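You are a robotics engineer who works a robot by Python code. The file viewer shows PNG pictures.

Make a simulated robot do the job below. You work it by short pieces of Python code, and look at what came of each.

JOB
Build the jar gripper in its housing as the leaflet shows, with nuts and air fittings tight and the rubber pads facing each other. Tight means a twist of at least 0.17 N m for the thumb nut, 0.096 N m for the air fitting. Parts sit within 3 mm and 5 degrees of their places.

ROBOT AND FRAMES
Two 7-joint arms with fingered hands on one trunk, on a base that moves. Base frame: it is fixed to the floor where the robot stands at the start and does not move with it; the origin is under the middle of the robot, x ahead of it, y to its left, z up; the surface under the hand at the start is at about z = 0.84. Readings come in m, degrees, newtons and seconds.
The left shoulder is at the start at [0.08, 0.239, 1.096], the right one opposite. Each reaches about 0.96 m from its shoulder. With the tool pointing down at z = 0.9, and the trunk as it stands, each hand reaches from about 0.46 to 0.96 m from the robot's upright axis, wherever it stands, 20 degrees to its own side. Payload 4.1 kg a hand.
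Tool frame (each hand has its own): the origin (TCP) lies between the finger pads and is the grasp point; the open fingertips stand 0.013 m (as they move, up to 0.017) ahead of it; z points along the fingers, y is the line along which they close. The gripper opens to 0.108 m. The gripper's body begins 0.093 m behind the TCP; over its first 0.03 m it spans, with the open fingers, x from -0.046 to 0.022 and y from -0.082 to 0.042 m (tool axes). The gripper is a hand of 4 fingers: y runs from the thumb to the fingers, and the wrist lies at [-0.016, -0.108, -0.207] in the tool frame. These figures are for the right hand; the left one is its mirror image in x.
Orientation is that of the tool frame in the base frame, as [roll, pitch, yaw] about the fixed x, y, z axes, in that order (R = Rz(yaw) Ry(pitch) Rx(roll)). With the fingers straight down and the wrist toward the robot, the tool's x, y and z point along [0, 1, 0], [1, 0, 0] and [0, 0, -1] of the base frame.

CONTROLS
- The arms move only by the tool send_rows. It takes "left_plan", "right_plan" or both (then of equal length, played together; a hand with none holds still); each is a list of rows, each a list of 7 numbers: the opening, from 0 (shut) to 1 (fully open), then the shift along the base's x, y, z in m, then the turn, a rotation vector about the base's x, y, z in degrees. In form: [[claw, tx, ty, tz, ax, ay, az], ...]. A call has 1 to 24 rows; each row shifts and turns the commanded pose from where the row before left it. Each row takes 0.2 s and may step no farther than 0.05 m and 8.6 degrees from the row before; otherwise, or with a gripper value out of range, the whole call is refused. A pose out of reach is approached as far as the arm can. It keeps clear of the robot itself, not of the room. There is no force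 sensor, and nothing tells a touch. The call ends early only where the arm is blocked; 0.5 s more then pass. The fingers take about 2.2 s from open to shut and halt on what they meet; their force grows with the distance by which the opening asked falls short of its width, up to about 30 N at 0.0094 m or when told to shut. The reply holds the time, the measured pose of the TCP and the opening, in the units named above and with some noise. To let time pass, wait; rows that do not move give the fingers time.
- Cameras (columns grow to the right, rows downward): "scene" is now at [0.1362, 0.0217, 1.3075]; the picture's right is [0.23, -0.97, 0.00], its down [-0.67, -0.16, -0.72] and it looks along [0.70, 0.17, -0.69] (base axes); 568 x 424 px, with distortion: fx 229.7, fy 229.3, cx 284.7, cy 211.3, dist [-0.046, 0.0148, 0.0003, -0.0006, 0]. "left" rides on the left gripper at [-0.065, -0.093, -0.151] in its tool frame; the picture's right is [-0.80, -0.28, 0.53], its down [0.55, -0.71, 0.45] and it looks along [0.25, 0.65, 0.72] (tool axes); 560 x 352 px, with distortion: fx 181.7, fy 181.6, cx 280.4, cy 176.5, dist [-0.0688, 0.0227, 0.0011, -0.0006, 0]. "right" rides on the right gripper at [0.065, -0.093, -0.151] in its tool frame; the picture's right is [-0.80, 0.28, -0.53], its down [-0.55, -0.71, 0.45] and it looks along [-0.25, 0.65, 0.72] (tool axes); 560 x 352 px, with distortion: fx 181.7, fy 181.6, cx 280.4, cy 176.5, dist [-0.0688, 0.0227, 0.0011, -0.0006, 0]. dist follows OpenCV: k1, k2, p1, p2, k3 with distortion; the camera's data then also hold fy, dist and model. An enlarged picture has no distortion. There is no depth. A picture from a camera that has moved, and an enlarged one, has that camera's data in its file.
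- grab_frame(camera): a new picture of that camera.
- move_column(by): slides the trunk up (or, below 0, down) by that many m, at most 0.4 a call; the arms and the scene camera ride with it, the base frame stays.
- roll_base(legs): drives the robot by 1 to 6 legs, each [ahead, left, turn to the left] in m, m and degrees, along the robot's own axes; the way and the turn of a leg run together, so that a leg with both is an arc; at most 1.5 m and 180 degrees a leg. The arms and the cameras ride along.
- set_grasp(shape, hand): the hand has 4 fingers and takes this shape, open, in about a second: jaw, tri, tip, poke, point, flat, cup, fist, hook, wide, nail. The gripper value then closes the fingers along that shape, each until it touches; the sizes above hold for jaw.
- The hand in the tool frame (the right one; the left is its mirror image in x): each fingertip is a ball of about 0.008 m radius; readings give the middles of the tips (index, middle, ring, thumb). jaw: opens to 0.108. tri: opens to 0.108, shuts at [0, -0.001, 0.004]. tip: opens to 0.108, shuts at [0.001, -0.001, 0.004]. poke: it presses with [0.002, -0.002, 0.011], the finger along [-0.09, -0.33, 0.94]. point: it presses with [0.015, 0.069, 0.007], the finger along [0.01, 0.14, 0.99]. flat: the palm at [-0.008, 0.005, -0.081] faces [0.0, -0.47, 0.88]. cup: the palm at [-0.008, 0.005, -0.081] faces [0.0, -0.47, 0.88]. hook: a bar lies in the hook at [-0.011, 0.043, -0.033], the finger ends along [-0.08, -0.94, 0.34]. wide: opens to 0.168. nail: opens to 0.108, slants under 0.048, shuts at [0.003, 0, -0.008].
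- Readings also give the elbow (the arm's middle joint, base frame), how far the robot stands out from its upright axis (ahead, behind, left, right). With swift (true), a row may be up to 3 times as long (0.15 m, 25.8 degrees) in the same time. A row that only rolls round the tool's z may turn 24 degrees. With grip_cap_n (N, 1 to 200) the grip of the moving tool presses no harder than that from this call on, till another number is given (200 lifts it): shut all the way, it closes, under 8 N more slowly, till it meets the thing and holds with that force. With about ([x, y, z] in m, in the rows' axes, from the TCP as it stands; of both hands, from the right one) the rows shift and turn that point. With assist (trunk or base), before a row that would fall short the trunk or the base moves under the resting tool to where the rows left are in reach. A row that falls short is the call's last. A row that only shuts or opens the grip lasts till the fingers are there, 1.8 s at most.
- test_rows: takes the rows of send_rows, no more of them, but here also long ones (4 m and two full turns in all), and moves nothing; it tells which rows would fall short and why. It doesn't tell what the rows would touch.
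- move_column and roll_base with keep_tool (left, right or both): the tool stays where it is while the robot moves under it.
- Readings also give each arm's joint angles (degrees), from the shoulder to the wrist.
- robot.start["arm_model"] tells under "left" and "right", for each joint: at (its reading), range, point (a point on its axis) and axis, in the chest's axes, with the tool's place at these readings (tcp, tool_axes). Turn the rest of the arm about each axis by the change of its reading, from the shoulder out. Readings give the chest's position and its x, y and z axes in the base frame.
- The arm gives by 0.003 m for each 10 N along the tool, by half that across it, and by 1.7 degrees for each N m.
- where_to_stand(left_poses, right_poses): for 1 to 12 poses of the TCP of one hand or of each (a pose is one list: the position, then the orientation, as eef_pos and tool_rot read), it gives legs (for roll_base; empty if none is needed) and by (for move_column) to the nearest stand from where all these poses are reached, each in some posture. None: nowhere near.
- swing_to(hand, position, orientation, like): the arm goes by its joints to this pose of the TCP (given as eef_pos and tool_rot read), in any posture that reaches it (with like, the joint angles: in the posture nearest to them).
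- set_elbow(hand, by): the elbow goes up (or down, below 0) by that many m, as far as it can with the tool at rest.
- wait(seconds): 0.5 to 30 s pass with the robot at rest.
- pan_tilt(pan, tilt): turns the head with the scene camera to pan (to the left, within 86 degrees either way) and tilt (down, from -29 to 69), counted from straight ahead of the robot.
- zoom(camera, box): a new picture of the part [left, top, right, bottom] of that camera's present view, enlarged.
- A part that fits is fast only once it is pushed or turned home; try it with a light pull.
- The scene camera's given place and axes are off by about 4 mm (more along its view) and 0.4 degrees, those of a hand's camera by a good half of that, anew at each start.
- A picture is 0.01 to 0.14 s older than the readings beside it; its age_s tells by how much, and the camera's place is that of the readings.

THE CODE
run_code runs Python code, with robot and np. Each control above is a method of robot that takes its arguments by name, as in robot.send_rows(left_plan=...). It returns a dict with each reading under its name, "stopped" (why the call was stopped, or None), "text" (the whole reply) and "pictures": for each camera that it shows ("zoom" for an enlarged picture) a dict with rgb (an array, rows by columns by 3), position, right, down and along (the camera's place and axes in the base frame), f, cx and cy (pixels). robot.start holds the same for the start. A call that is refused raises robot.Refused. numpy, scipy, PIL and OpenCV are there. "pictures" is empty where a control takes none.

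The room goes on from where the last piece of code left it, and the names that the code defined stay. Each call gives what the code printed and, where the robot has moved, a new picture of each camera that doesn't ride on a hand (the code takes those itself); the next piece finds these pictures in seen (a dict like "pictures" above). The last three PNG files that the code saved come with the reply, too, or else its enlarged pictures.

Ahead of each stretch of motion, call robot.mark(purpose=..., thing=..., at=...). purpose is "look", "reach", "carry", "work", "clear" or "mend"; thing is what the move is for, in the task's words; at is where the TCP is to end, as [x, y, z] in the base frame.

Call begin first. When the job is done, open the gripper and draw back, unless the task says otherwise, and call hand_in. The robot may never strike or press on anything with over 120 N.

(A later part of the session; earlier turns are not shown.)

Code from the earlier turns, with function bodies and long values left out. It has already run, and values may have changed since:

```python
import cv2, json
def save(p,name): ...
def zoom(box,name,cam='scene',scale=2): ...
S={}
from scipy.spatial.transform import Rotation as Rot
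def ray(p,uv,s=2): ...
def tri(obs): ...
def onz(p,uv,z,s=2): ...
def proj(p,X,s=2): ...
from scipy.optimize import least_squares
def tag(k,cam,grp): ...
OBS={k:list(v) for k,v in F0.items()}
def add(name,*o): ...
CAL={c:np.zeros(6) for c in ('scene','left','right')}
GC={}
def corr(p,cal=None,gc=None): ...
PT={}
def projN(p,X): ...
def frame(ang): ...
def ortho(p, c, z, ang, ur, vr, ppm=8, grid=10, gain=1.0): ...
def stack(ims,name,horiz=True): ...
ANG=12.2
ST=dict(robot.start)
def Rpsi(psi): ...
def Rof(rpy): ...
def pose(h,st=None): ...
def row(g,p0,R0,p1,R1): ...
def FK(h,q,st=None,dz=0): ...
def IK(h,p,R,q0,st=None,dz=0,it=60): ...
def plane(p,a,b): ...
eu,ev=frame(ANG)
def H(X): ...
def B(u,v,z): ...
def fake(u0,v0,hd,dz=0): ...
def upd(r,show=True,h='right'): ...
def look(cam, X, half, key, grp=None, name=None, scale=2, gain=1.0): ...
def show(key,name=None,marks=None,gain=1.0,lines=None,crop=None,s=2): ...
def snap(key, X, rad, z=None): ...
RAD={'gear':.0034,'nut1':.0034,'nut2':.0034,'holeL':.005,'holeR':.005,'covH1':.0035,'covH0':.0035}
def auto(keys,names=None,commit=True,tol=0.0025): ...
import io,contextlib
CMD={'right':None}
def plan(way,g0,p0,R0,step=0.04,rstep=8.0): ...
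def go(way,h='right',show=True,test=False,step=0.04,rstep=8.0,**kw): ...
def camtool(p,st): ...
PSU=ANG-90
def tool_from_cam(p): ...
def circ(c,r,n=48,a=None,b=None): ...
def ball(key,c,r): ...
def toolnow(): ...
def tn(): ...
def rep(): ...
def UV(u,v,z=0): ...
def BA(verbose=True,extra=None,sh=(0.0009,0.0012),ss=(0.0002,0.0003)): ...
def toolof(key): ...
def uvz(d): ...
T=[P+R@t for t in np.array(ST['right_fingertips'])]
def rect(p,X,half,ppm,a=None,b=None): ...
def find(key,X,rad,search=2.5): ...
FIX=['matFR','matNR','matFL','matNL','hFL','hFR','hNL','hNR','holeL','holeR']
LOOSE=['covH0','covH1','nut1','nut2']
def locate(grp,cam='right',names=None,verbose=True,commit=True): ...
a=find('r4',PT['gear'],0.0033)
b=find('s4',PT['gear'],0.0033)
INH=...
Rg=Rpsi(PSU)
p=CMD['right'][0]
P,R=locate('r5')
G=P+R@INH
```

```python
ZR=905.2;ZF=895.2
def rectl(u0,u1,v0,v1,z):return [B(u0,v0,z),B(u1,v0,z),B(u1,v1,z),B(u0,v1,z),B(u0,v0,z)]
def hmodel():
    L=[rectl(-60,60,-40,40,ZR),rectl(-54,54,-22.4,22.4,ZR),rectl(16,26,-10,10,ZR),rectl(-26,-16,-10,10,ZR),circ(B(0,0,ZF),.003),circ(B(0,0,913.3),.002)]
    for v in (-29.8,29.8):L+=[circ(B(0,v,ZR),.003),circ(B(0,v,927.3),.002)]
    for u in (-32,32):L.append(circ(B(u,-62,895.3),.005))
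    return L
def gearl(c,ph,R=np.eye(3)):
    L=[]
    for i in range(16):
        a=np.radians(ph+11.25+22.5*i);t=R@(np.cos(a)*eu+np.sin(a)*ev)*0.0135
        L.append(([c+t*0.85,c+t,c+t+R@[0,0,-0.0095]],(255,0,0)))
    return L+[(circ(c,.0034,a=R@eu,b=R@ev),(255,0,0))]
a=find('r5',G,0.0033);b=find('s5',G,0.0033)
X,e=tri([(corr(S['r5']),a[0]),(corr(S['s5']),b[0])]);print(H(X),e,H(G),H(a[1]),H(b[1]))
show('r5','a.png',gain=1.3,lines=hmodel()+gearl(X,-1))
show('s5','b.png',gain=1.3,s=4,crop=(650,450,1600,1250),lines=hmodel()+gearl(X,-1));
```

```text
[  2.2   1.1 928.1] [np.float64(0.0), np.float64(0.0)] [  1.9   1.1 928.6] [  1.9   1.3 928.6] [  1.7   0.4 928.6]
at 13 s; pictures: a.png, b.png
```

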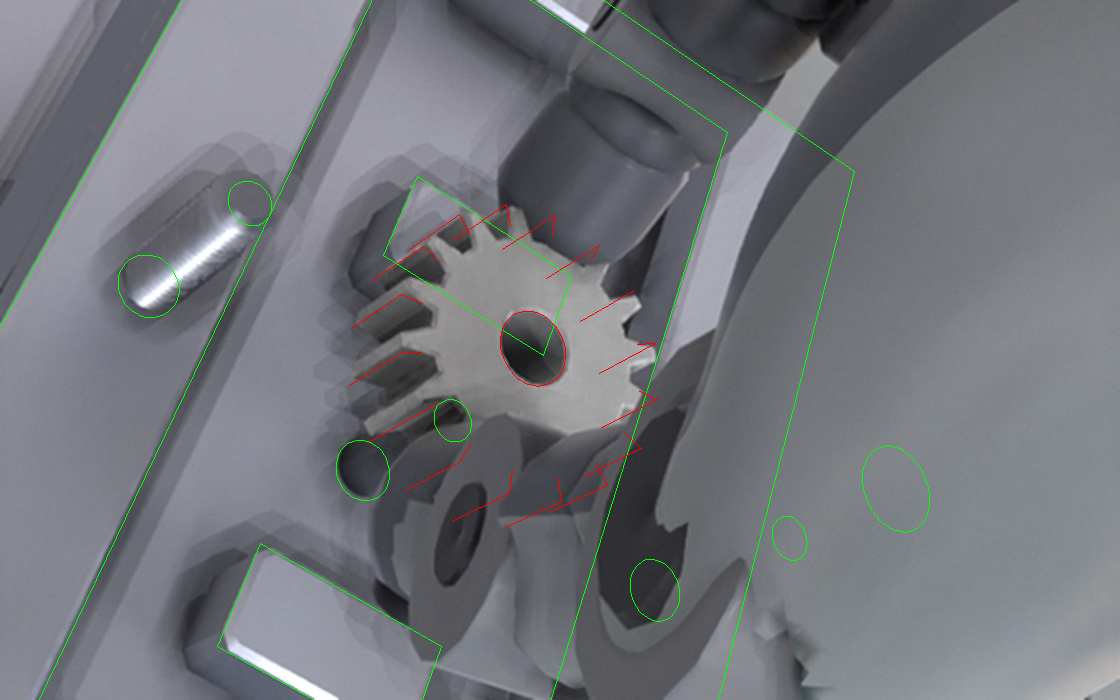

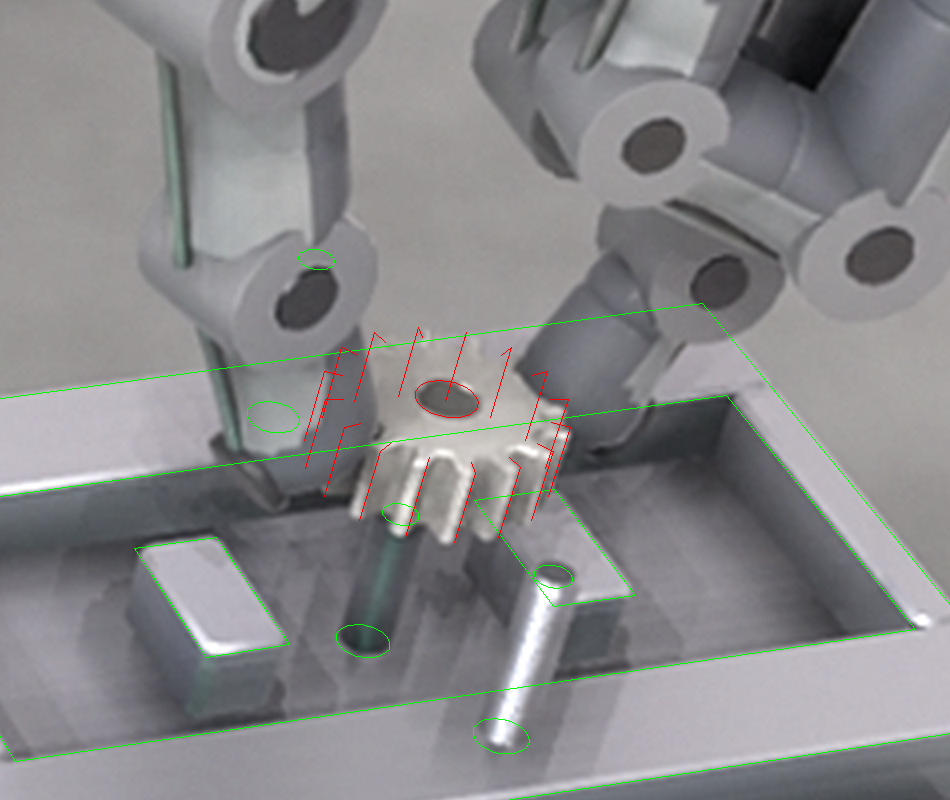

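```python
def gphase(key,c,arcs=None,r=0.0122):
    p=corr(S[key]);a=np.radians(np.arange(0,360,0.5))
    W=c+r*(np.cos(a)[:,None]*eu+np.sin(a)[:,None]*ev);m=projN(p,W).astype(np.float32)
    I=cv2.remap(p['rgb'].astype(np.float32),m[None,:,0],m[None,:,1],cv2.INTER_LINEAR)[0]
    I=I.mean(1);out=[]
    for k in range(16):
        idx=(np.arange(90)+45*k)%720;z=((I[idx]-I[idx].mean())*np.exp(1j*16*a[idx])).mean()
        out.append((int(22.5*(k+1)),round((np.degrees(np.angle(z))/16)%22.5-11.25,1),int(abs(z))))
    return out
print(gphase('r5',X));print(gphase('r2',PT['gear']))
Rg=Rpsi(PSU+7)
go([(CMD['right'][0]+UV(-2.2,-1.1,-3.3),Rg,0,2)])
P,R=locate('r6');look('right',P,47,'r6');look('scene',P,45,'s6');locate('s6','scene',commit=False,verbose=False)
G=P+R@INH
a=find('r6',G,0.0033);b=find('s6',G,0.0033)
X,e=tri([(corr(S['r6']),a[0]),(corr(S['s6']),b[0])]);print(H(X),e,H(G))
show('r6','a.png',gain=1.3,lines=hmodel()+gearl(X,2))
show('s6','b.png',gain=1.3,s=4,crop=(650,450,1600,1250),lines=hmodel()+gearl(X,2));
```

```text
[(22, np.float64(-6.0), 4), (45, np.float64(-6.0), 10), (67, np.float64(-6.1), 17), (90, np.float64(-5.9), 18), (112, np.float64(-5.9), 18), (135, np.float64(-6.8), 17), (157, np.float64(-7.7), 7), (180, np.float64(-4.5), 1), (202, np.float64(-5.7), 2), (225, np.float64(8.3), 1), (247, np.float64(6.5), 1), (270, np.float64(6.7), 0), (292, np.float64(-6.0), 8), (315, np.float64(-6.1), 21), (337, np.float64(-6.6), 13), (360, np.float64(-7.5), 4)]
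[(22, np.float64(-2.4), 25), (45, np.float64(-2.6), 26), (67, np.float64(-2.7), 29), (90, np.float64(-2.1), 28), (112, np.float64(-1.8), 25), (135, np.float64(-2.2), 24), (157, np.float64(-2.3), 26), (180, np.float64(-2.7), 26), (202, np.float64(-3.4), 26), (225, np.float64(-3.1), 21), (247, np.float64(-3.0), 22), (270, np.float64(-3.2), 30), (292, np.float64(-2.7), 30), (315, np.float64(-2.4), 26), (337, np.float64(-2.4), 24), (360, np.float64(-2.5), 25)]
t 14.2 stop None H [ -2.    0.9 928.7] rot [179.8, -0.1, 19.0] psi -71.0 w 0.0178 elbow [ 127.7 -226.5 1273.2] q [109.0, 64.2, -111.1, 98.8, -94.6, 93.2, -46.9]
  tips [[-0.1, 16.5, 4.8], [-9.5, -1.9, -64.3], [-26.3, -4.4, -70.9], [-0.7, -18.0, 2.9]]
  cmd [ -1.7  -0.3 928.7] meas-cmd [ 1.1  0.5 -0. ]
r6 {'holeL': 0.1} shift [ 0.4 -0.  -0. ] sd [0.2 0.4 0.7]
   tool [ -1.6  -1.1 929.8] tool-cmd [ 0.09 -0.82  1.09] eef-tool [-0.37  2.   -1.09] rot [-0.19 -0.23 -0.35]
[ -1.5  -1.4 925. ] [np.float64(0.1), np.float64(0.1)] [ -1.7  -1.4 925.5]
at 14 s; pictures: scene, a.png, b.png
```

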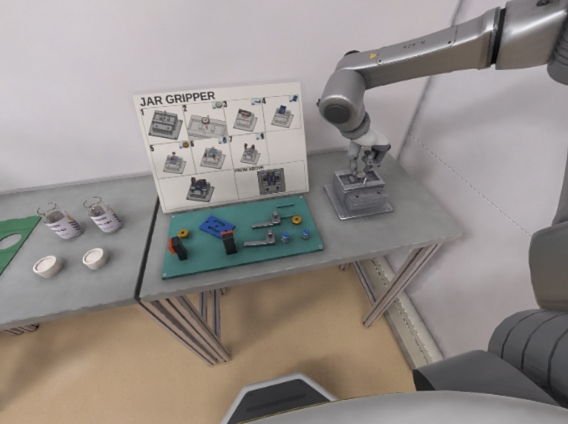

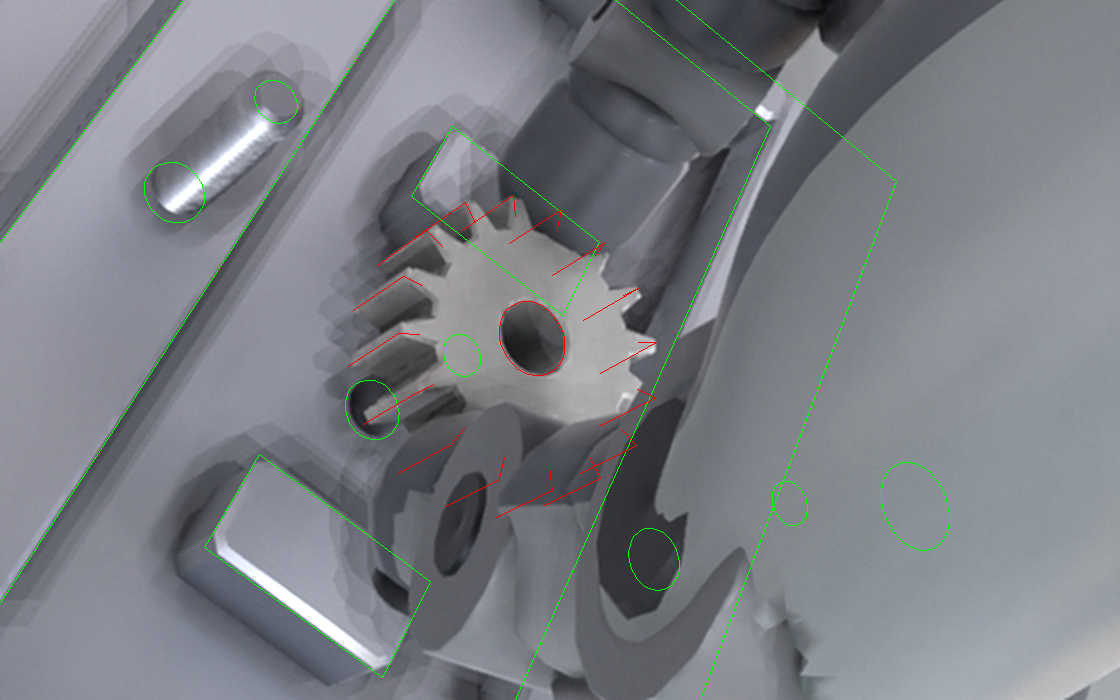

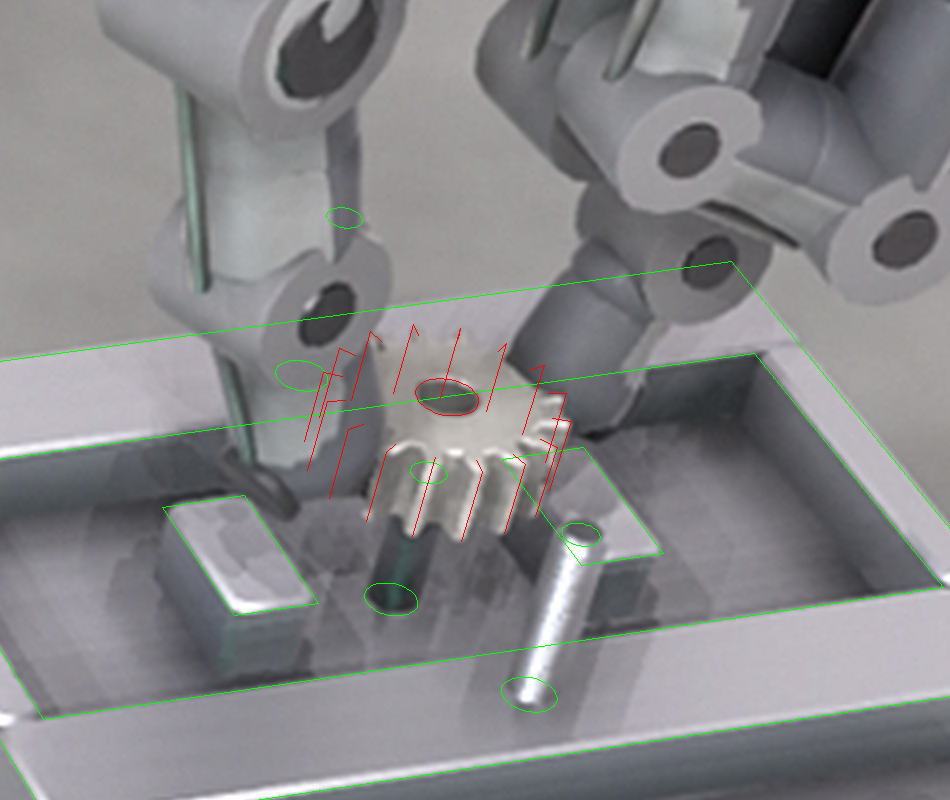

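```python
go([(CMD['right'][0]+UV(1.3,1.2,-1.3),Rg,0,1)])
def meas_round(tag,rad,INH,pics=True):
    P,R=locate('r'+tag);look('right',P,47,'r'+tag);look('scene',P,45,'s'+tag);locate('s'+tag,'scene',commit=False,verbose=False)
    G=P+R@INH
    a=find('r'+tag,G,rad);b=find('s'+tag,G,rad)
    if a is None or b is None: print('not found',a and H(a[1]),b and H(b[1]),H(G));return G
    X,e=tri([(corr(S['r'+tag]),a[0]),(corr(S['s'+tag]),b[0])]);print('part',H(X),e,'pred',H(G));return X
X=meas_round('7',0.0033,INH)
stack([show('r7_'+k,None,[PT[k]],gain=1.3,s=1) for k in ('hFL','hFR') if 'r7_'+k in S],'c.png')
for k in ('hFL','hFR','hNL','matFR'):
    if 'r7_'+k in S:print(k,snap('r7_'+k,PT[k],0.0015))
show('r7','a.png',gain=1.3,lines=hmodel()+gearl(X,1));
```

```text
t 14.8 stop None H [  0.4   0.8 929.2] rot [179.8, -0.1, 19.0] psi -71.0 w 0.0178 elbow [ 126.  -226.7 1273.9] q [108.9, 64.3, -111.2, 98.6, -94.7, 93.1, -47.1]
  tips [[-0.1, 16.5, 4.8], [-9.5, -1.9, -64.3], [-26.3, -4.4, -70.9], [-0.7, -18.0, 2.9]]
  cmd [ -0.4   0.9 927.4] meas-cmd [ 0.1 -0.8  1.8]
r7 {'holeL': 0.1} shift [-0.1 -0.9  0.4] sd [0.2 0.5 0.8]
   tool [  0.    0.1 928.6] tool-cmd [ 0.4  -0.83  1.23] eef-tool [0.35 0.72 0.57] rot [-0.14 -0.11 -0.36]
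part [  0.1  -0.2 924.1] [np.float64(0.0), np.float64(0.0)] pred [ -0.1  -0.3 924.3]
hFL (array([569.8752, 328.7686]), array([0.7005, 0.0155, 0.8502]), np.float64(1.8068997810350675))
hFR (array([571.4764, 332.4642]), array([ 0.7303, -0.1231,  0.8502]), np.float64(1.7579131031901534))
hNL (array([560.0702, 334.6843]), array([ 0.5765, -0.0111,  0.8502]), np.float64(1.8178766609639798))
at 15 s; pictures: scene, c.png, a.png
```

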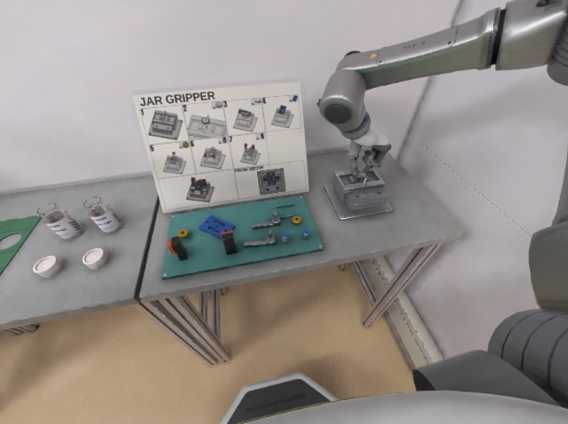

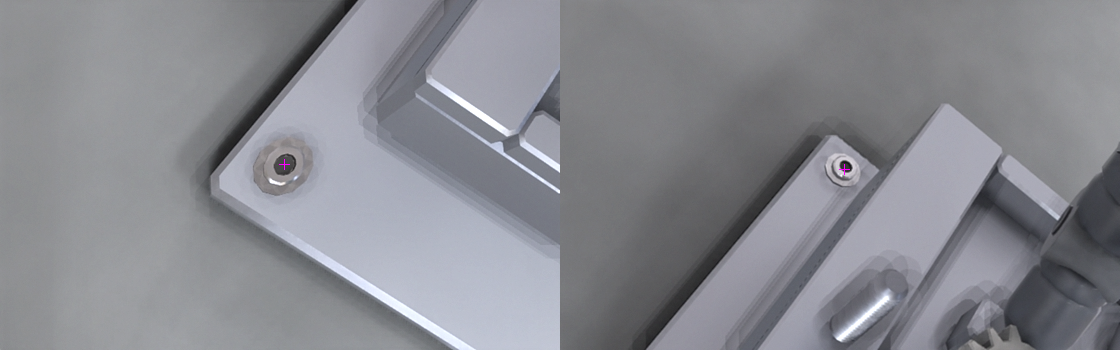

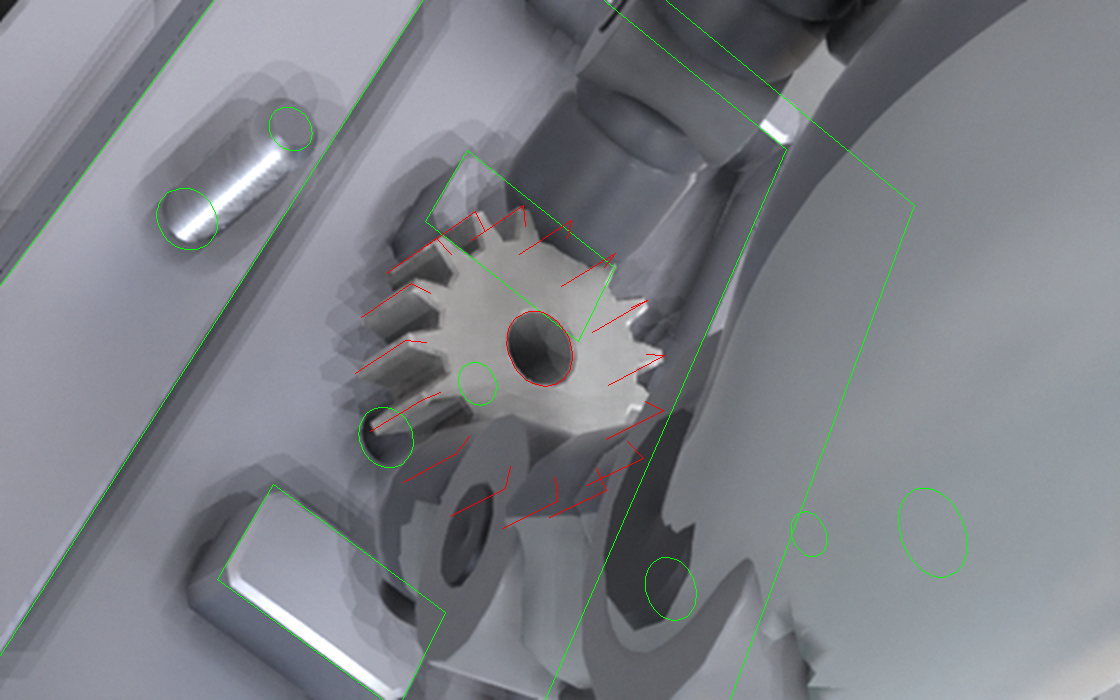

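```python
for k in ('hFL','hFR','hNL','hNR'):RAD[k]=0.0017
go([(CMD['right'][0]+UV(0,0.1,-8.6),Rg,0,3)])
X=meas_round('8',0.0033,INH)
show('r8','a.png',gain=1.3,lines=gearl(X,1));show('s8','b.png',gain=1.3,s=4,crop=(650,450,1600,1250));
```

```text
t 15.7 stop None H [  0.5   0.2 920.1] rot [179.9, 0.0, 18.8] psi -71.2 w 0.0178 elbow [ 127.2 -221.6 1270.7] q [108.1, 63.9, -111.3, 98.7, -95.2, 92.6, -46.4]
  tips [[-0.1, 16.5, 4.8], [-9.5, -1.9, -64.3], [-26.3, -4.4, -70.9], [-0.7, -18.0, 2.9]]
  cmd [ -0.4   1.  918.8] meas-cmd [-0.5 -1.1  1.3]
r8 {'hFL': 0.2, 'hNL': 0.9, 'holeL': 1.3} shift [ 0.7 -1.1 -0.3] sd [0.2 0.2 0.2]
   tool [  0.    0.  920.4] tool-cmd [ 0.42 -0.95  1.62] eef-tool [ 0.52  0.19 -0.32] rot [-0.15 -0.16 -0.38]
part [  0.3  -0.3 915.7] [np.float64(0.1), np.float64(0.1)] pred [ -0.1  -0.3 916.1]
at 16 s; pictures: scene, a.png, b.png
```

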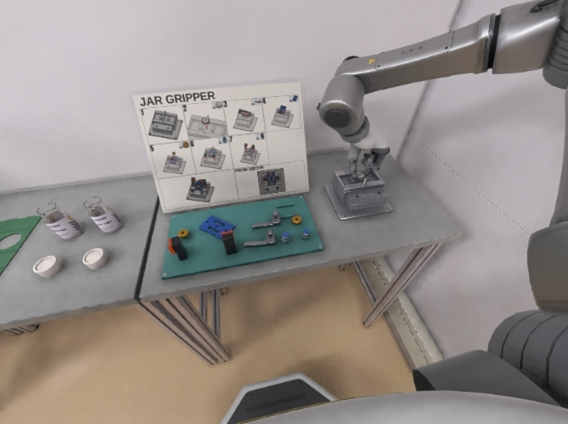

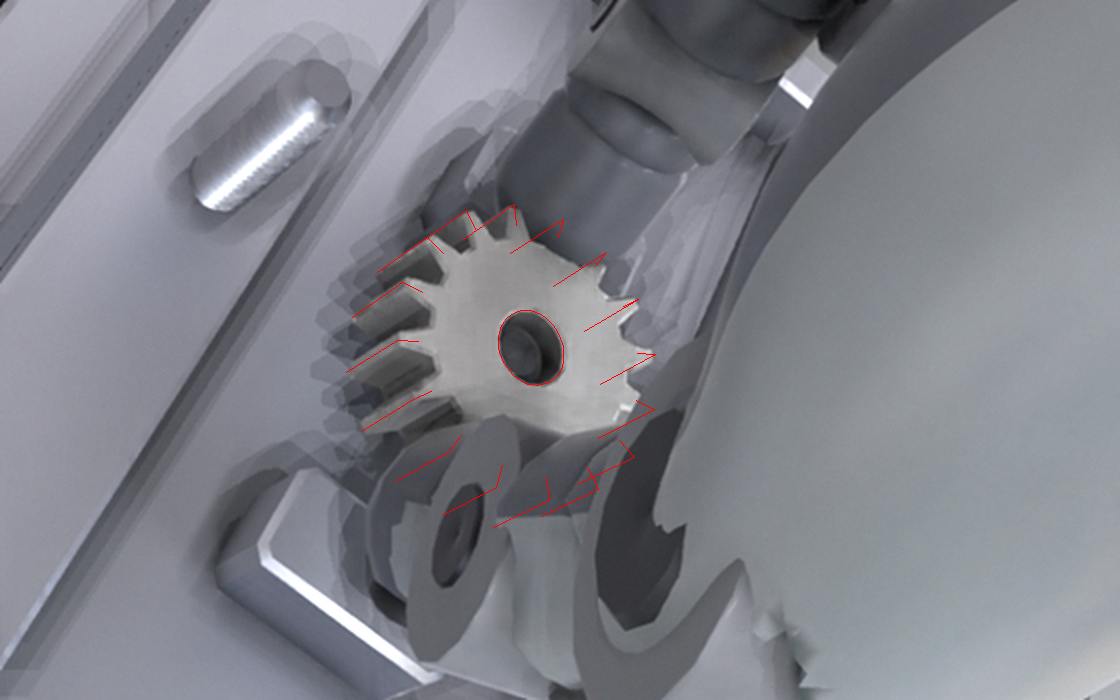

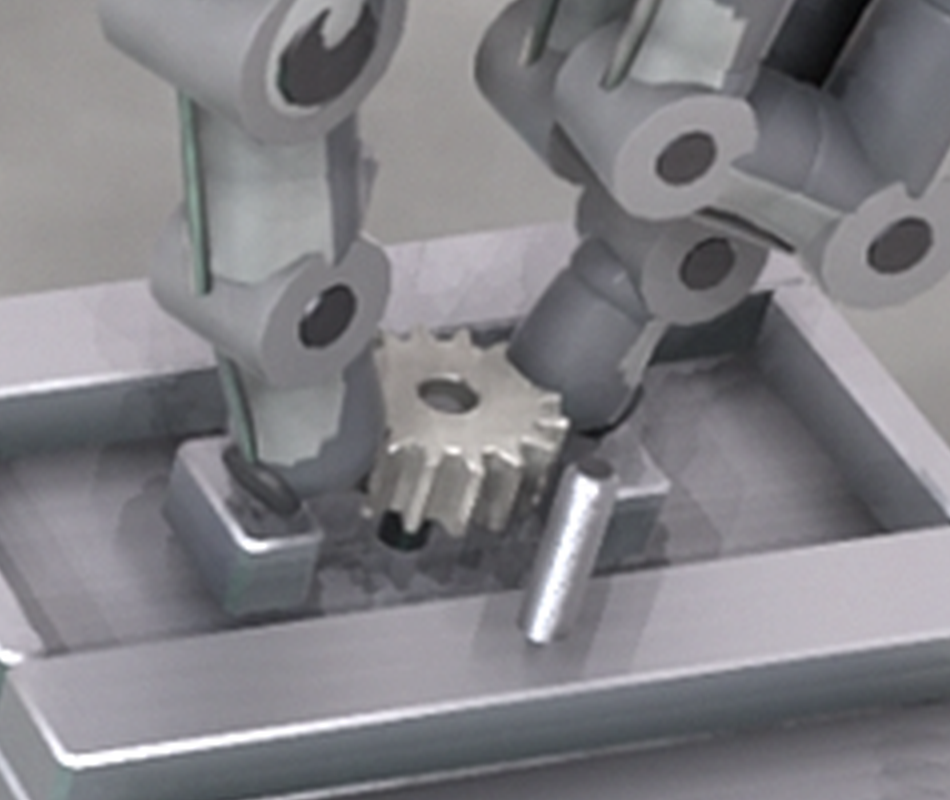

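```python
robot.mark(purpose='clear',thing='gear',at=B(-10,-3,955).round(4).tolist())
p=CMD['right'][0]
go([(p,Rg,0.31),(p+UV(0,0,15),Rg,0.31),(B(-15,-3,955),Rpsi(PSU+3),0.3)])
P,R=locate('r9');look('right',B(0,0,905),47,'r9');look('scene',B(0,0,905),45,'s9');locate('s9','scene',commit=False,verbose=False)
X=B(0,0,904.7)
show('r9','a.png',gain=1.3,lines=gearl(X,1));show('s9','b.png',gain=1.3,s=4,crop=(650,450,1600,1250),lines=gearl(X,1));
print(gphase('r9',X))
```

```text
t 17.7 stop None H [-16.3  -4.6 956.3] rot [179.9, 0.0, 15.4] psi -74.6 w 0.0321 elbow [ 117.  -226.6 1287. ] q [111.0, 63.1, -109.6, 97.5, -91.1, 97.4, -44.8]
  tips [[-0.4, 24.0, 5.3], [-10.2, -4.6, -50.8], [-27.3, -6.3, -59.7], [-1.9, -25.2, 3.0]]
  cmd [-15.  -3. 955.] meas-cmd [-1.9  0.9  1.3]
r9 {'hFL': 0.4, 'hNL': 0.4, 'holeL': 0.7} shift [ 0.  -0.1  1.2] sd [0.3 0.2 0.3]
   tool [-17.6  -4.2 957.2] tool-cmd [-2.57 -1.16  2.2 ] eef-tool [ 1.31 -0.46 -0.9 ] rot [-0.07 -0.21  0.09]
[(22, np.float64(-3.0), 25), (45, np.float64(-2.7), 28), (67, np.float64(-2.5), 28), (90, np.float64(-1.5), 26), (112, np.float64(-0.7), 27), (135, np.float64(-0.1), 29), (157, np.float64(0.0), 30), (180, np.float64(-0.1), 30), (202, np.float64(0.1), 27), (225, np.float64(0.0), 22), (247, np.float64(-1.2), 22), (270, np.float64(-1.9), 22), (292, np.float64(-1.7), 18), (315, np.float64(-2.4), 20), (337, np.float64(-2.9), 22), (360, np.float64(-3.1), 23)]
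at 18 s; pictures: scene, a.png, b.png
```

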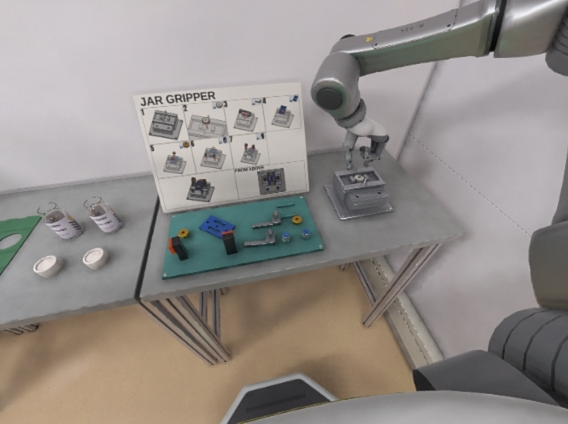

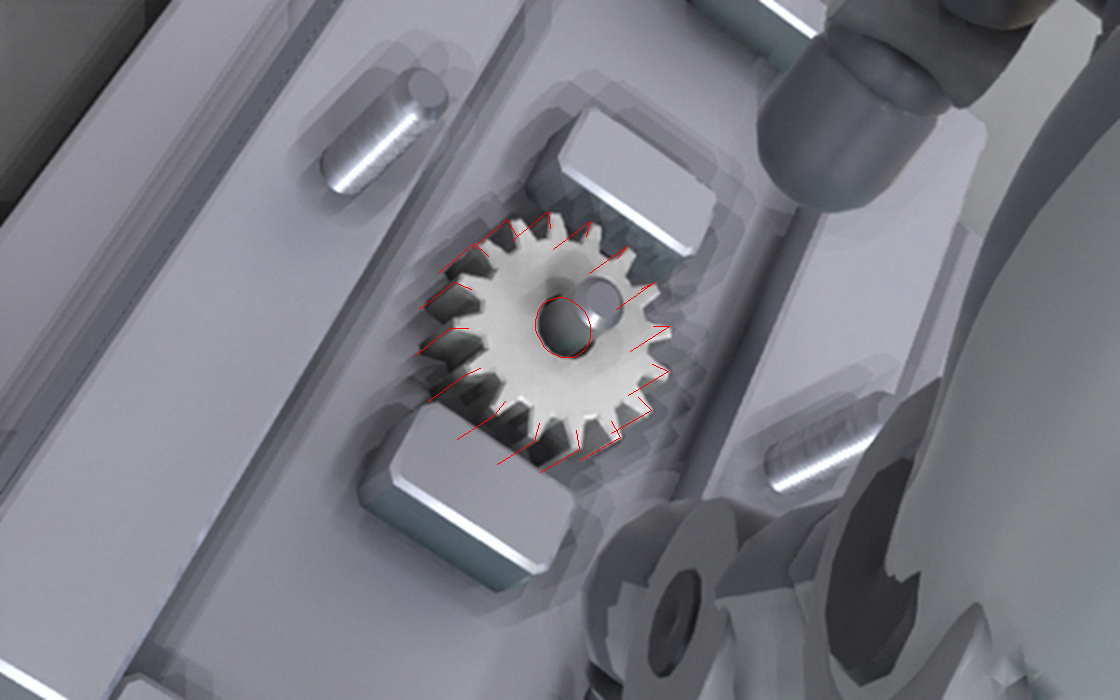

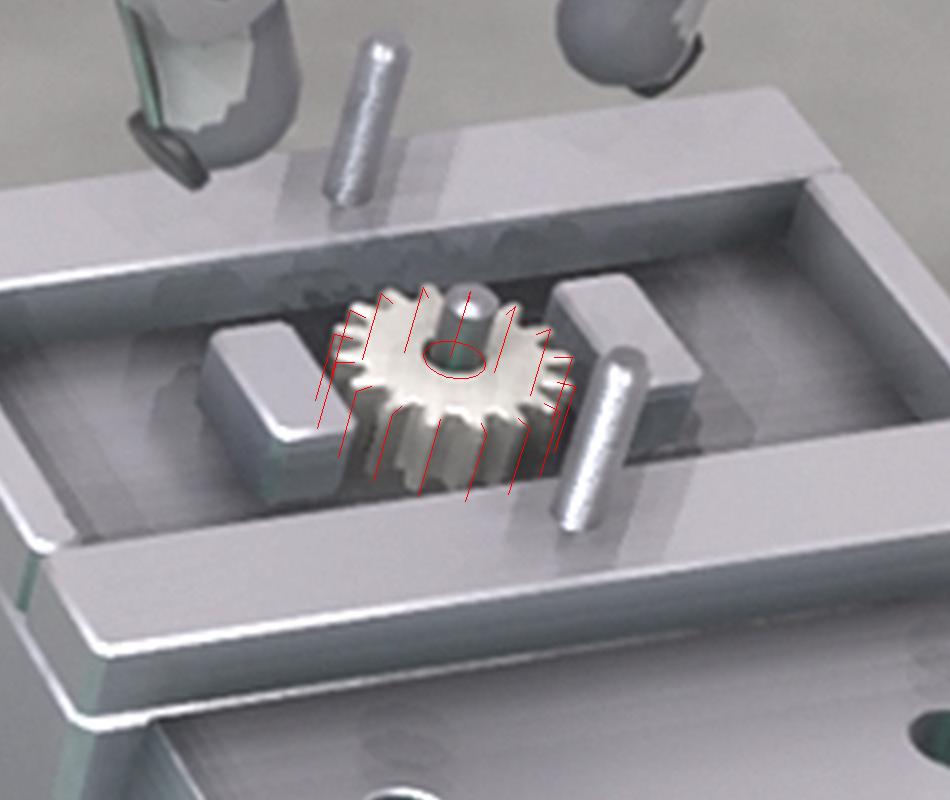

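```python
with contextlib.redirect_stdout(io.StringIO()): BA()
print(PT['pin'],{k:H(PT[k]).tolist() for k in ('gear','holeL','holeR','studN','studF','hFR','covH0','nut1')},CAL['right'][:3])
def oH(key,z,ur,vr,ppm=10,grid=5,gain=1.3): return ortho(corr(S[key]),PT['pin'],z/1000,ANG,ur,vr,ppm=ppm,grid=grid,gain=gain)
stack([oH(k,859,(-320,-235),(-82,-42),ppm=13) for k in ('r3r','m21')],'a.png',False)
stack([oH(k,z,(-268,-238),(-70,-40),ppm=13) for z in (877,) for k in ('r3r','m21','rm')],'b.png')
stack([oH(k,z,(-268,-238),(-82,-42),ppm=13) for z in (863,) for k in ('r3r','m21','rm')],'c.png');
```

```text
[ 0.6706 -0.0632  0.9133] {'gear': [-204.8, -30.4, 859.2], 'holeL': [-32.1, -62.0, 895.3], 'holeR': [31.9, -62.1, 895.4], 'studN': [0.0, -29.7, 927.2], 'studF': [-0.4, 29.6, 927.3], 'hFR': [70.1, 45.8, 850.2], 'covH0': [-402.4, -52.2, 855.3], 'nut1': [-199.9, -79.8, 865.6]} [-0.0004  0.0017  0.0003]
at 18 s; pictures: a.png, b.png, c.png
```

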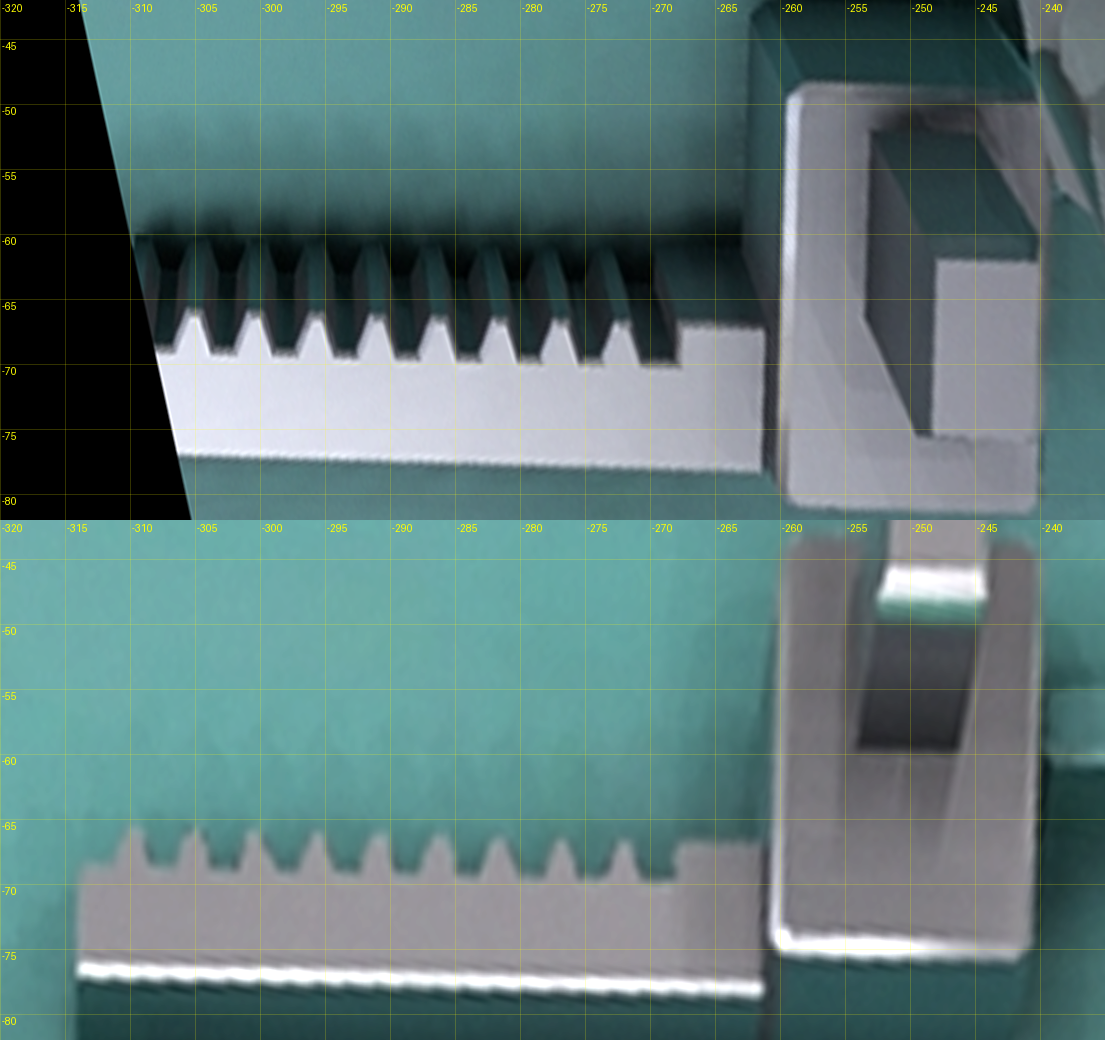

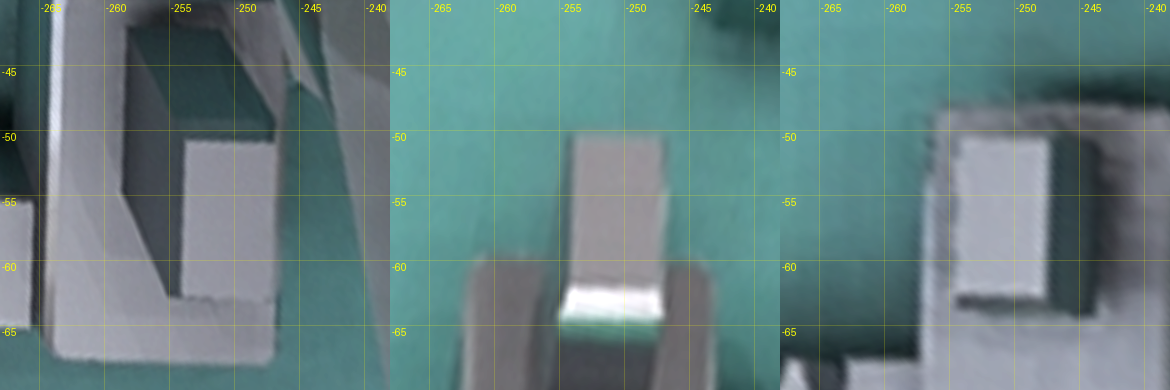

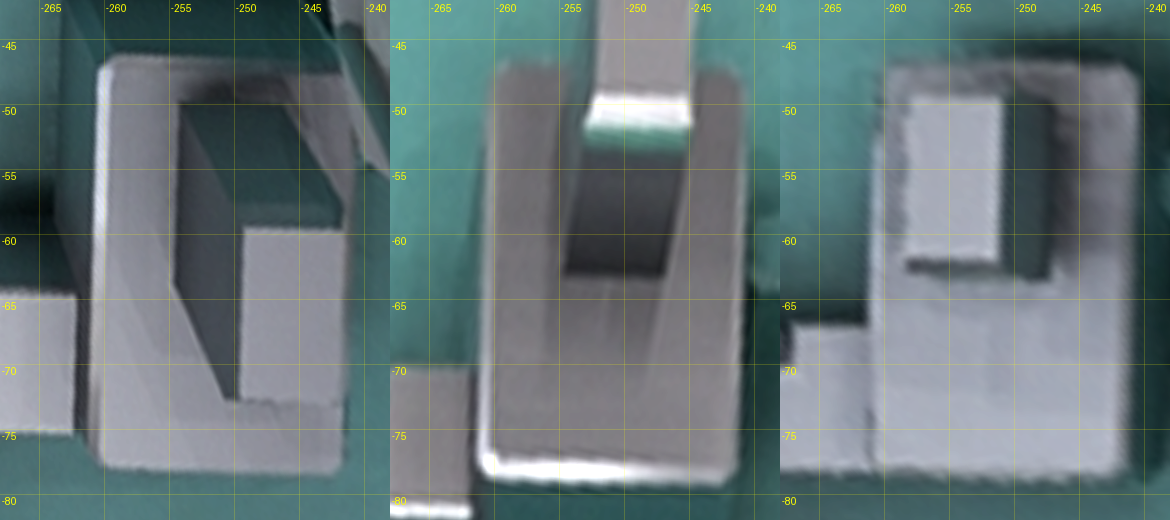

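```python
def Rz(a):return Rot.from_euler('z',a,degrees=True).as_matrix()
RH=np.array([eu,ev,[0,0,1.]]).T
def box(u0,u1,v0,v1,z0,z1):
    t=[(u0,v0,z1),(u1,v0,z1),(u1,v1,z1),(u0,v1,z1),(u0,v0,z1)]
    return [t,[(a,b,z0) for a,b,_ in t]]+[[(a,b,z0),(a,b,z1)] for a,b,_ in t[:4]]
bar=[(-10,-22),(-62.7,-22),(-62.7,-13.7)]
for i in range(8,-1,-1):
    c=-21.1-4.712*i;bar+=[(c-1.5,-13.7),(c-0.45,-10.6),(c+0.45,-10.6),(c+1.5,-13.7)]
bar+=[(-16.7,-13.7),(-16.7,-10.6),(-10,-10.6)]
RACK=[[(a,b,9.6) for a,b in bar],[(-10,-22,0),(-62.7,-22,0),(-62.7,-22,9.6)],[(-62.7,-22,0),(-62.7,-13.7,0),(-62.7,-13.7,9.6)]]+box(-10,10,-22,10,0,13.8)+[box(-3.5,3.5,-6,6,0,27.8)[0],box(-4,4,-7,7,0,13.8)[0]]
def place(model,p,R,col=(255,0,0)): return [([p+R@np.array(x)/1000 for x in L],col) for L in model]
ZM=849.4
rackA=(B(-250.7,-56.5,ZM),RH@Rz(-1.7))
rackB=(B(-274.0,-113.5,ZM),RH@Rz(-7.3))
show('r3r','a.png',gain=1.3,lines=place(RACK,*rackA)+place(RACK,*rackB))
show('m21','b.png',gain=1.2,lines=place(RACK,*rackA)+place(RACK,*rackB))
robot.mark(purpose='reach',thing='first rack, by its tenon',at=B(-250,-57,877.5).round(4).tolist())
Rg=Rpsi(PSU-1.7)
t=B(-250.7+0.8+1.3,-56.5-0.5+0.9,877.5)
go([(B(-120,-25,950),Rpsi(PSU+1),0.26),(B(-215,-48,925),Rg,0.23),(t+UV(3,1,22),Rg,0.21),(t,Rg,0.2,2)])
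P,R=locate('r10');look('right',P+UV(-12,-5,-12),70,'r10')
T=[P+R@t for t in np.array(ST['right_fingertips'])];print([uvz(T[i]-rackA[0]) for i in (0,3)])
show('r10','c.png',gain=1.3,lines=place(RACK,*rackA));
```

```text
t 20.2 stop None H [-249.6  -57.1  876.2] rot [179.9, 0.2, 10.4] psi -79.6 w 0.0219 elbow [ -64.3 -131.7 1235.8] q [106.9, 31.4, -104.7, 91.9, -78.2, 98.7, -14.6]
  tips [[-0.6, 18.4, 5.5], [-10.2, -4.6, -50.8], [-27.3, -6.3, -59.7], [-1.4, -18.7, 3.7]]
  cmd [-248.6  -56.1  877.5] meas-cmd [-1.2  0.7 -1.3]
r10 {'matFR': 0.8, 'hFL': 0.3, 'hNL': 0.7, 'holeL': 0.5, 'holeR': 0.7} shift [-0.5  0.5 -0.9] sd [0.3 0.3 0.3]
   tool [-250.5  -58.4  877.9] tool-cmd [-1.85 -2.29  0.44] eef-tool [ 0.89  1.32 -1.74] rot [-0.17  0.2  -0.09]
[array([18.63, -3.08, 23.09]), array([-18.48,  -2.72,  24.8 ])]
at 20 s; pictures: scene, a.png, b.png, c.png
```

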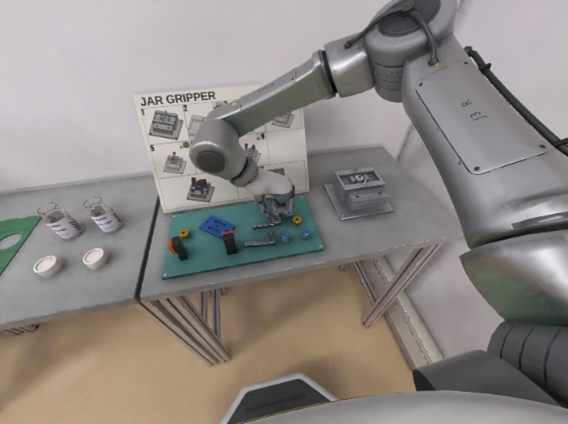

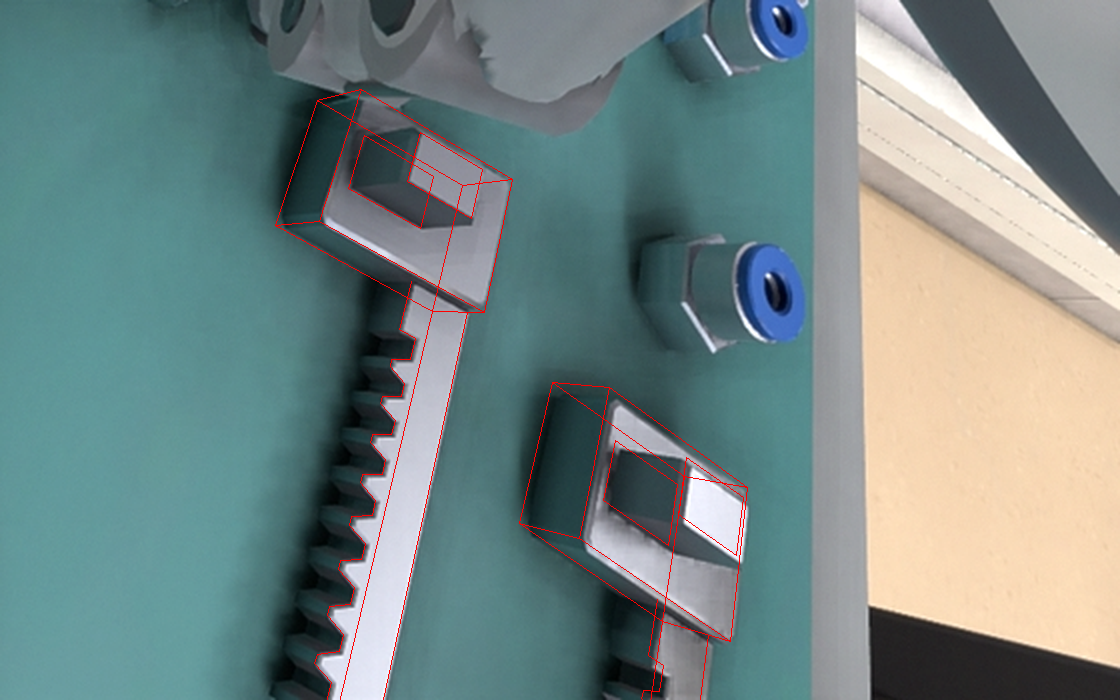

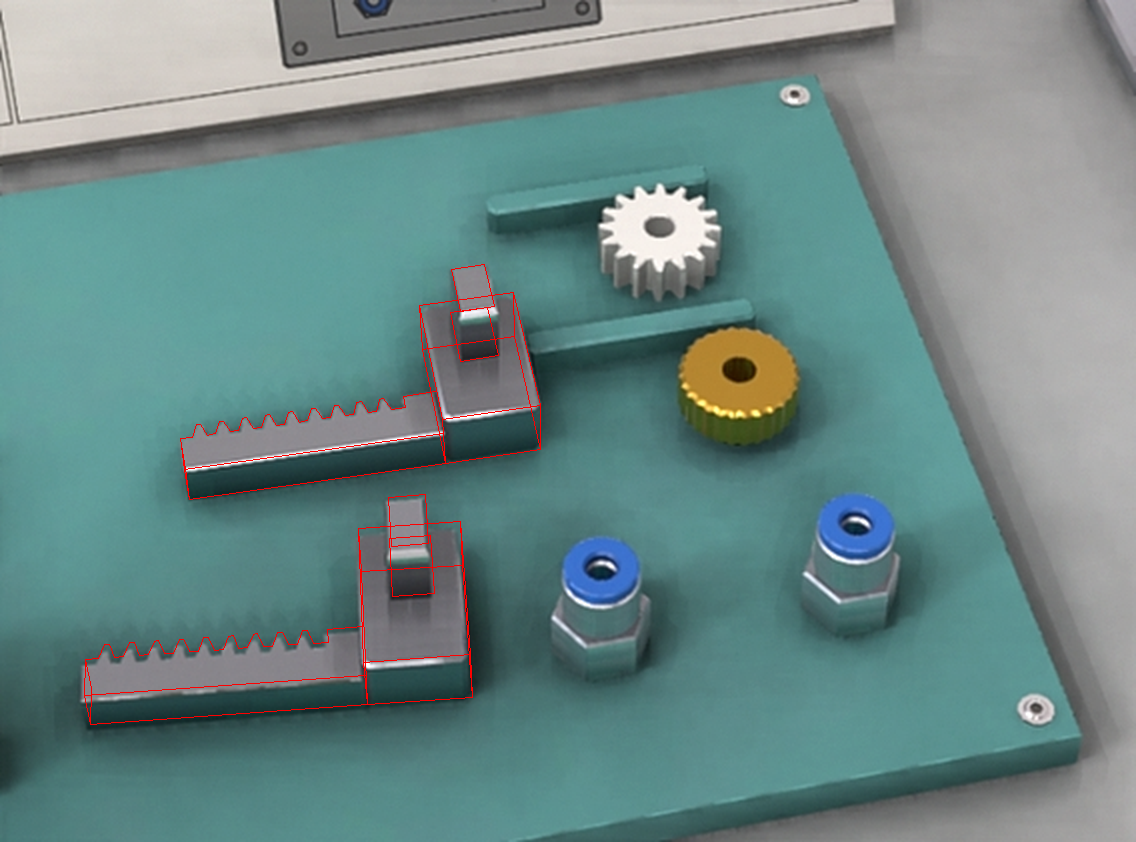

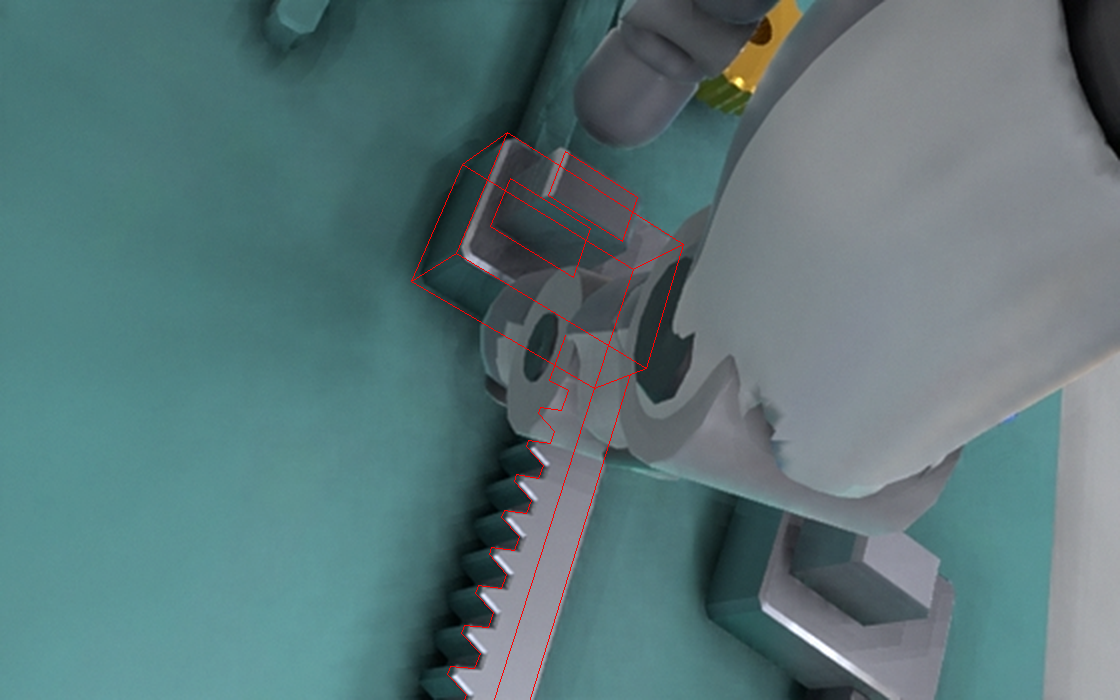

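```python
p=CMD['right'][0]
go([(p,Rg,0.0)],grip_cap_n=20)
P,R=locate('r11');look('right',P+UV(-18,-7,-14),75,'r11');look('scene',P+UV(-20,-7,-14),45,'s11');locate('s11','scene',commit=False,verbose=False)
show('r11','a.png',gain=1.3,lines=place(RACK,*rackA));show('s11','b.png',gain=1.3,s=4,crop=(600,500,1700,1250),lines=place(RACK,*rackA));
```

```text
t 21.8 stop None H [-248.9  -57.2  878.8] rot [179.9, 0.2, 10.4] psi -79.6 w 0.0014 elbow [ -64.3 -131.7 1235.8] q [106.9, 31.4, -104.7, 91.9, -78.2, 98.7, -14.6]
  tips [[2.1, 6.3, 4.1], [-10.0, -4.5, -58.3], [-27.0, -7.4, -65.9], [1.0, -11.3, 2.8]]
  cmd [-248.6  -56.1  877.5] meas-cmd [-1.2  0.   1.3]
r11 {'matFR': 0.3, 'hFL': 0.7, 'hNL': 1.3, 'holeL': 0.7, 'holeR': 0.1} shift [ 0.2 -0.7 -0.7] sd [0.3 0.3 0.4]
   tool [-249.7  -58.   877.8] tool-cmd [-1.15 -1.91  0.28] eef-tool [0.87 0.79 1.02] rot [-0.19  0.12 -0.13]
at 22 s; pictures: scene, a.png, b.png
```

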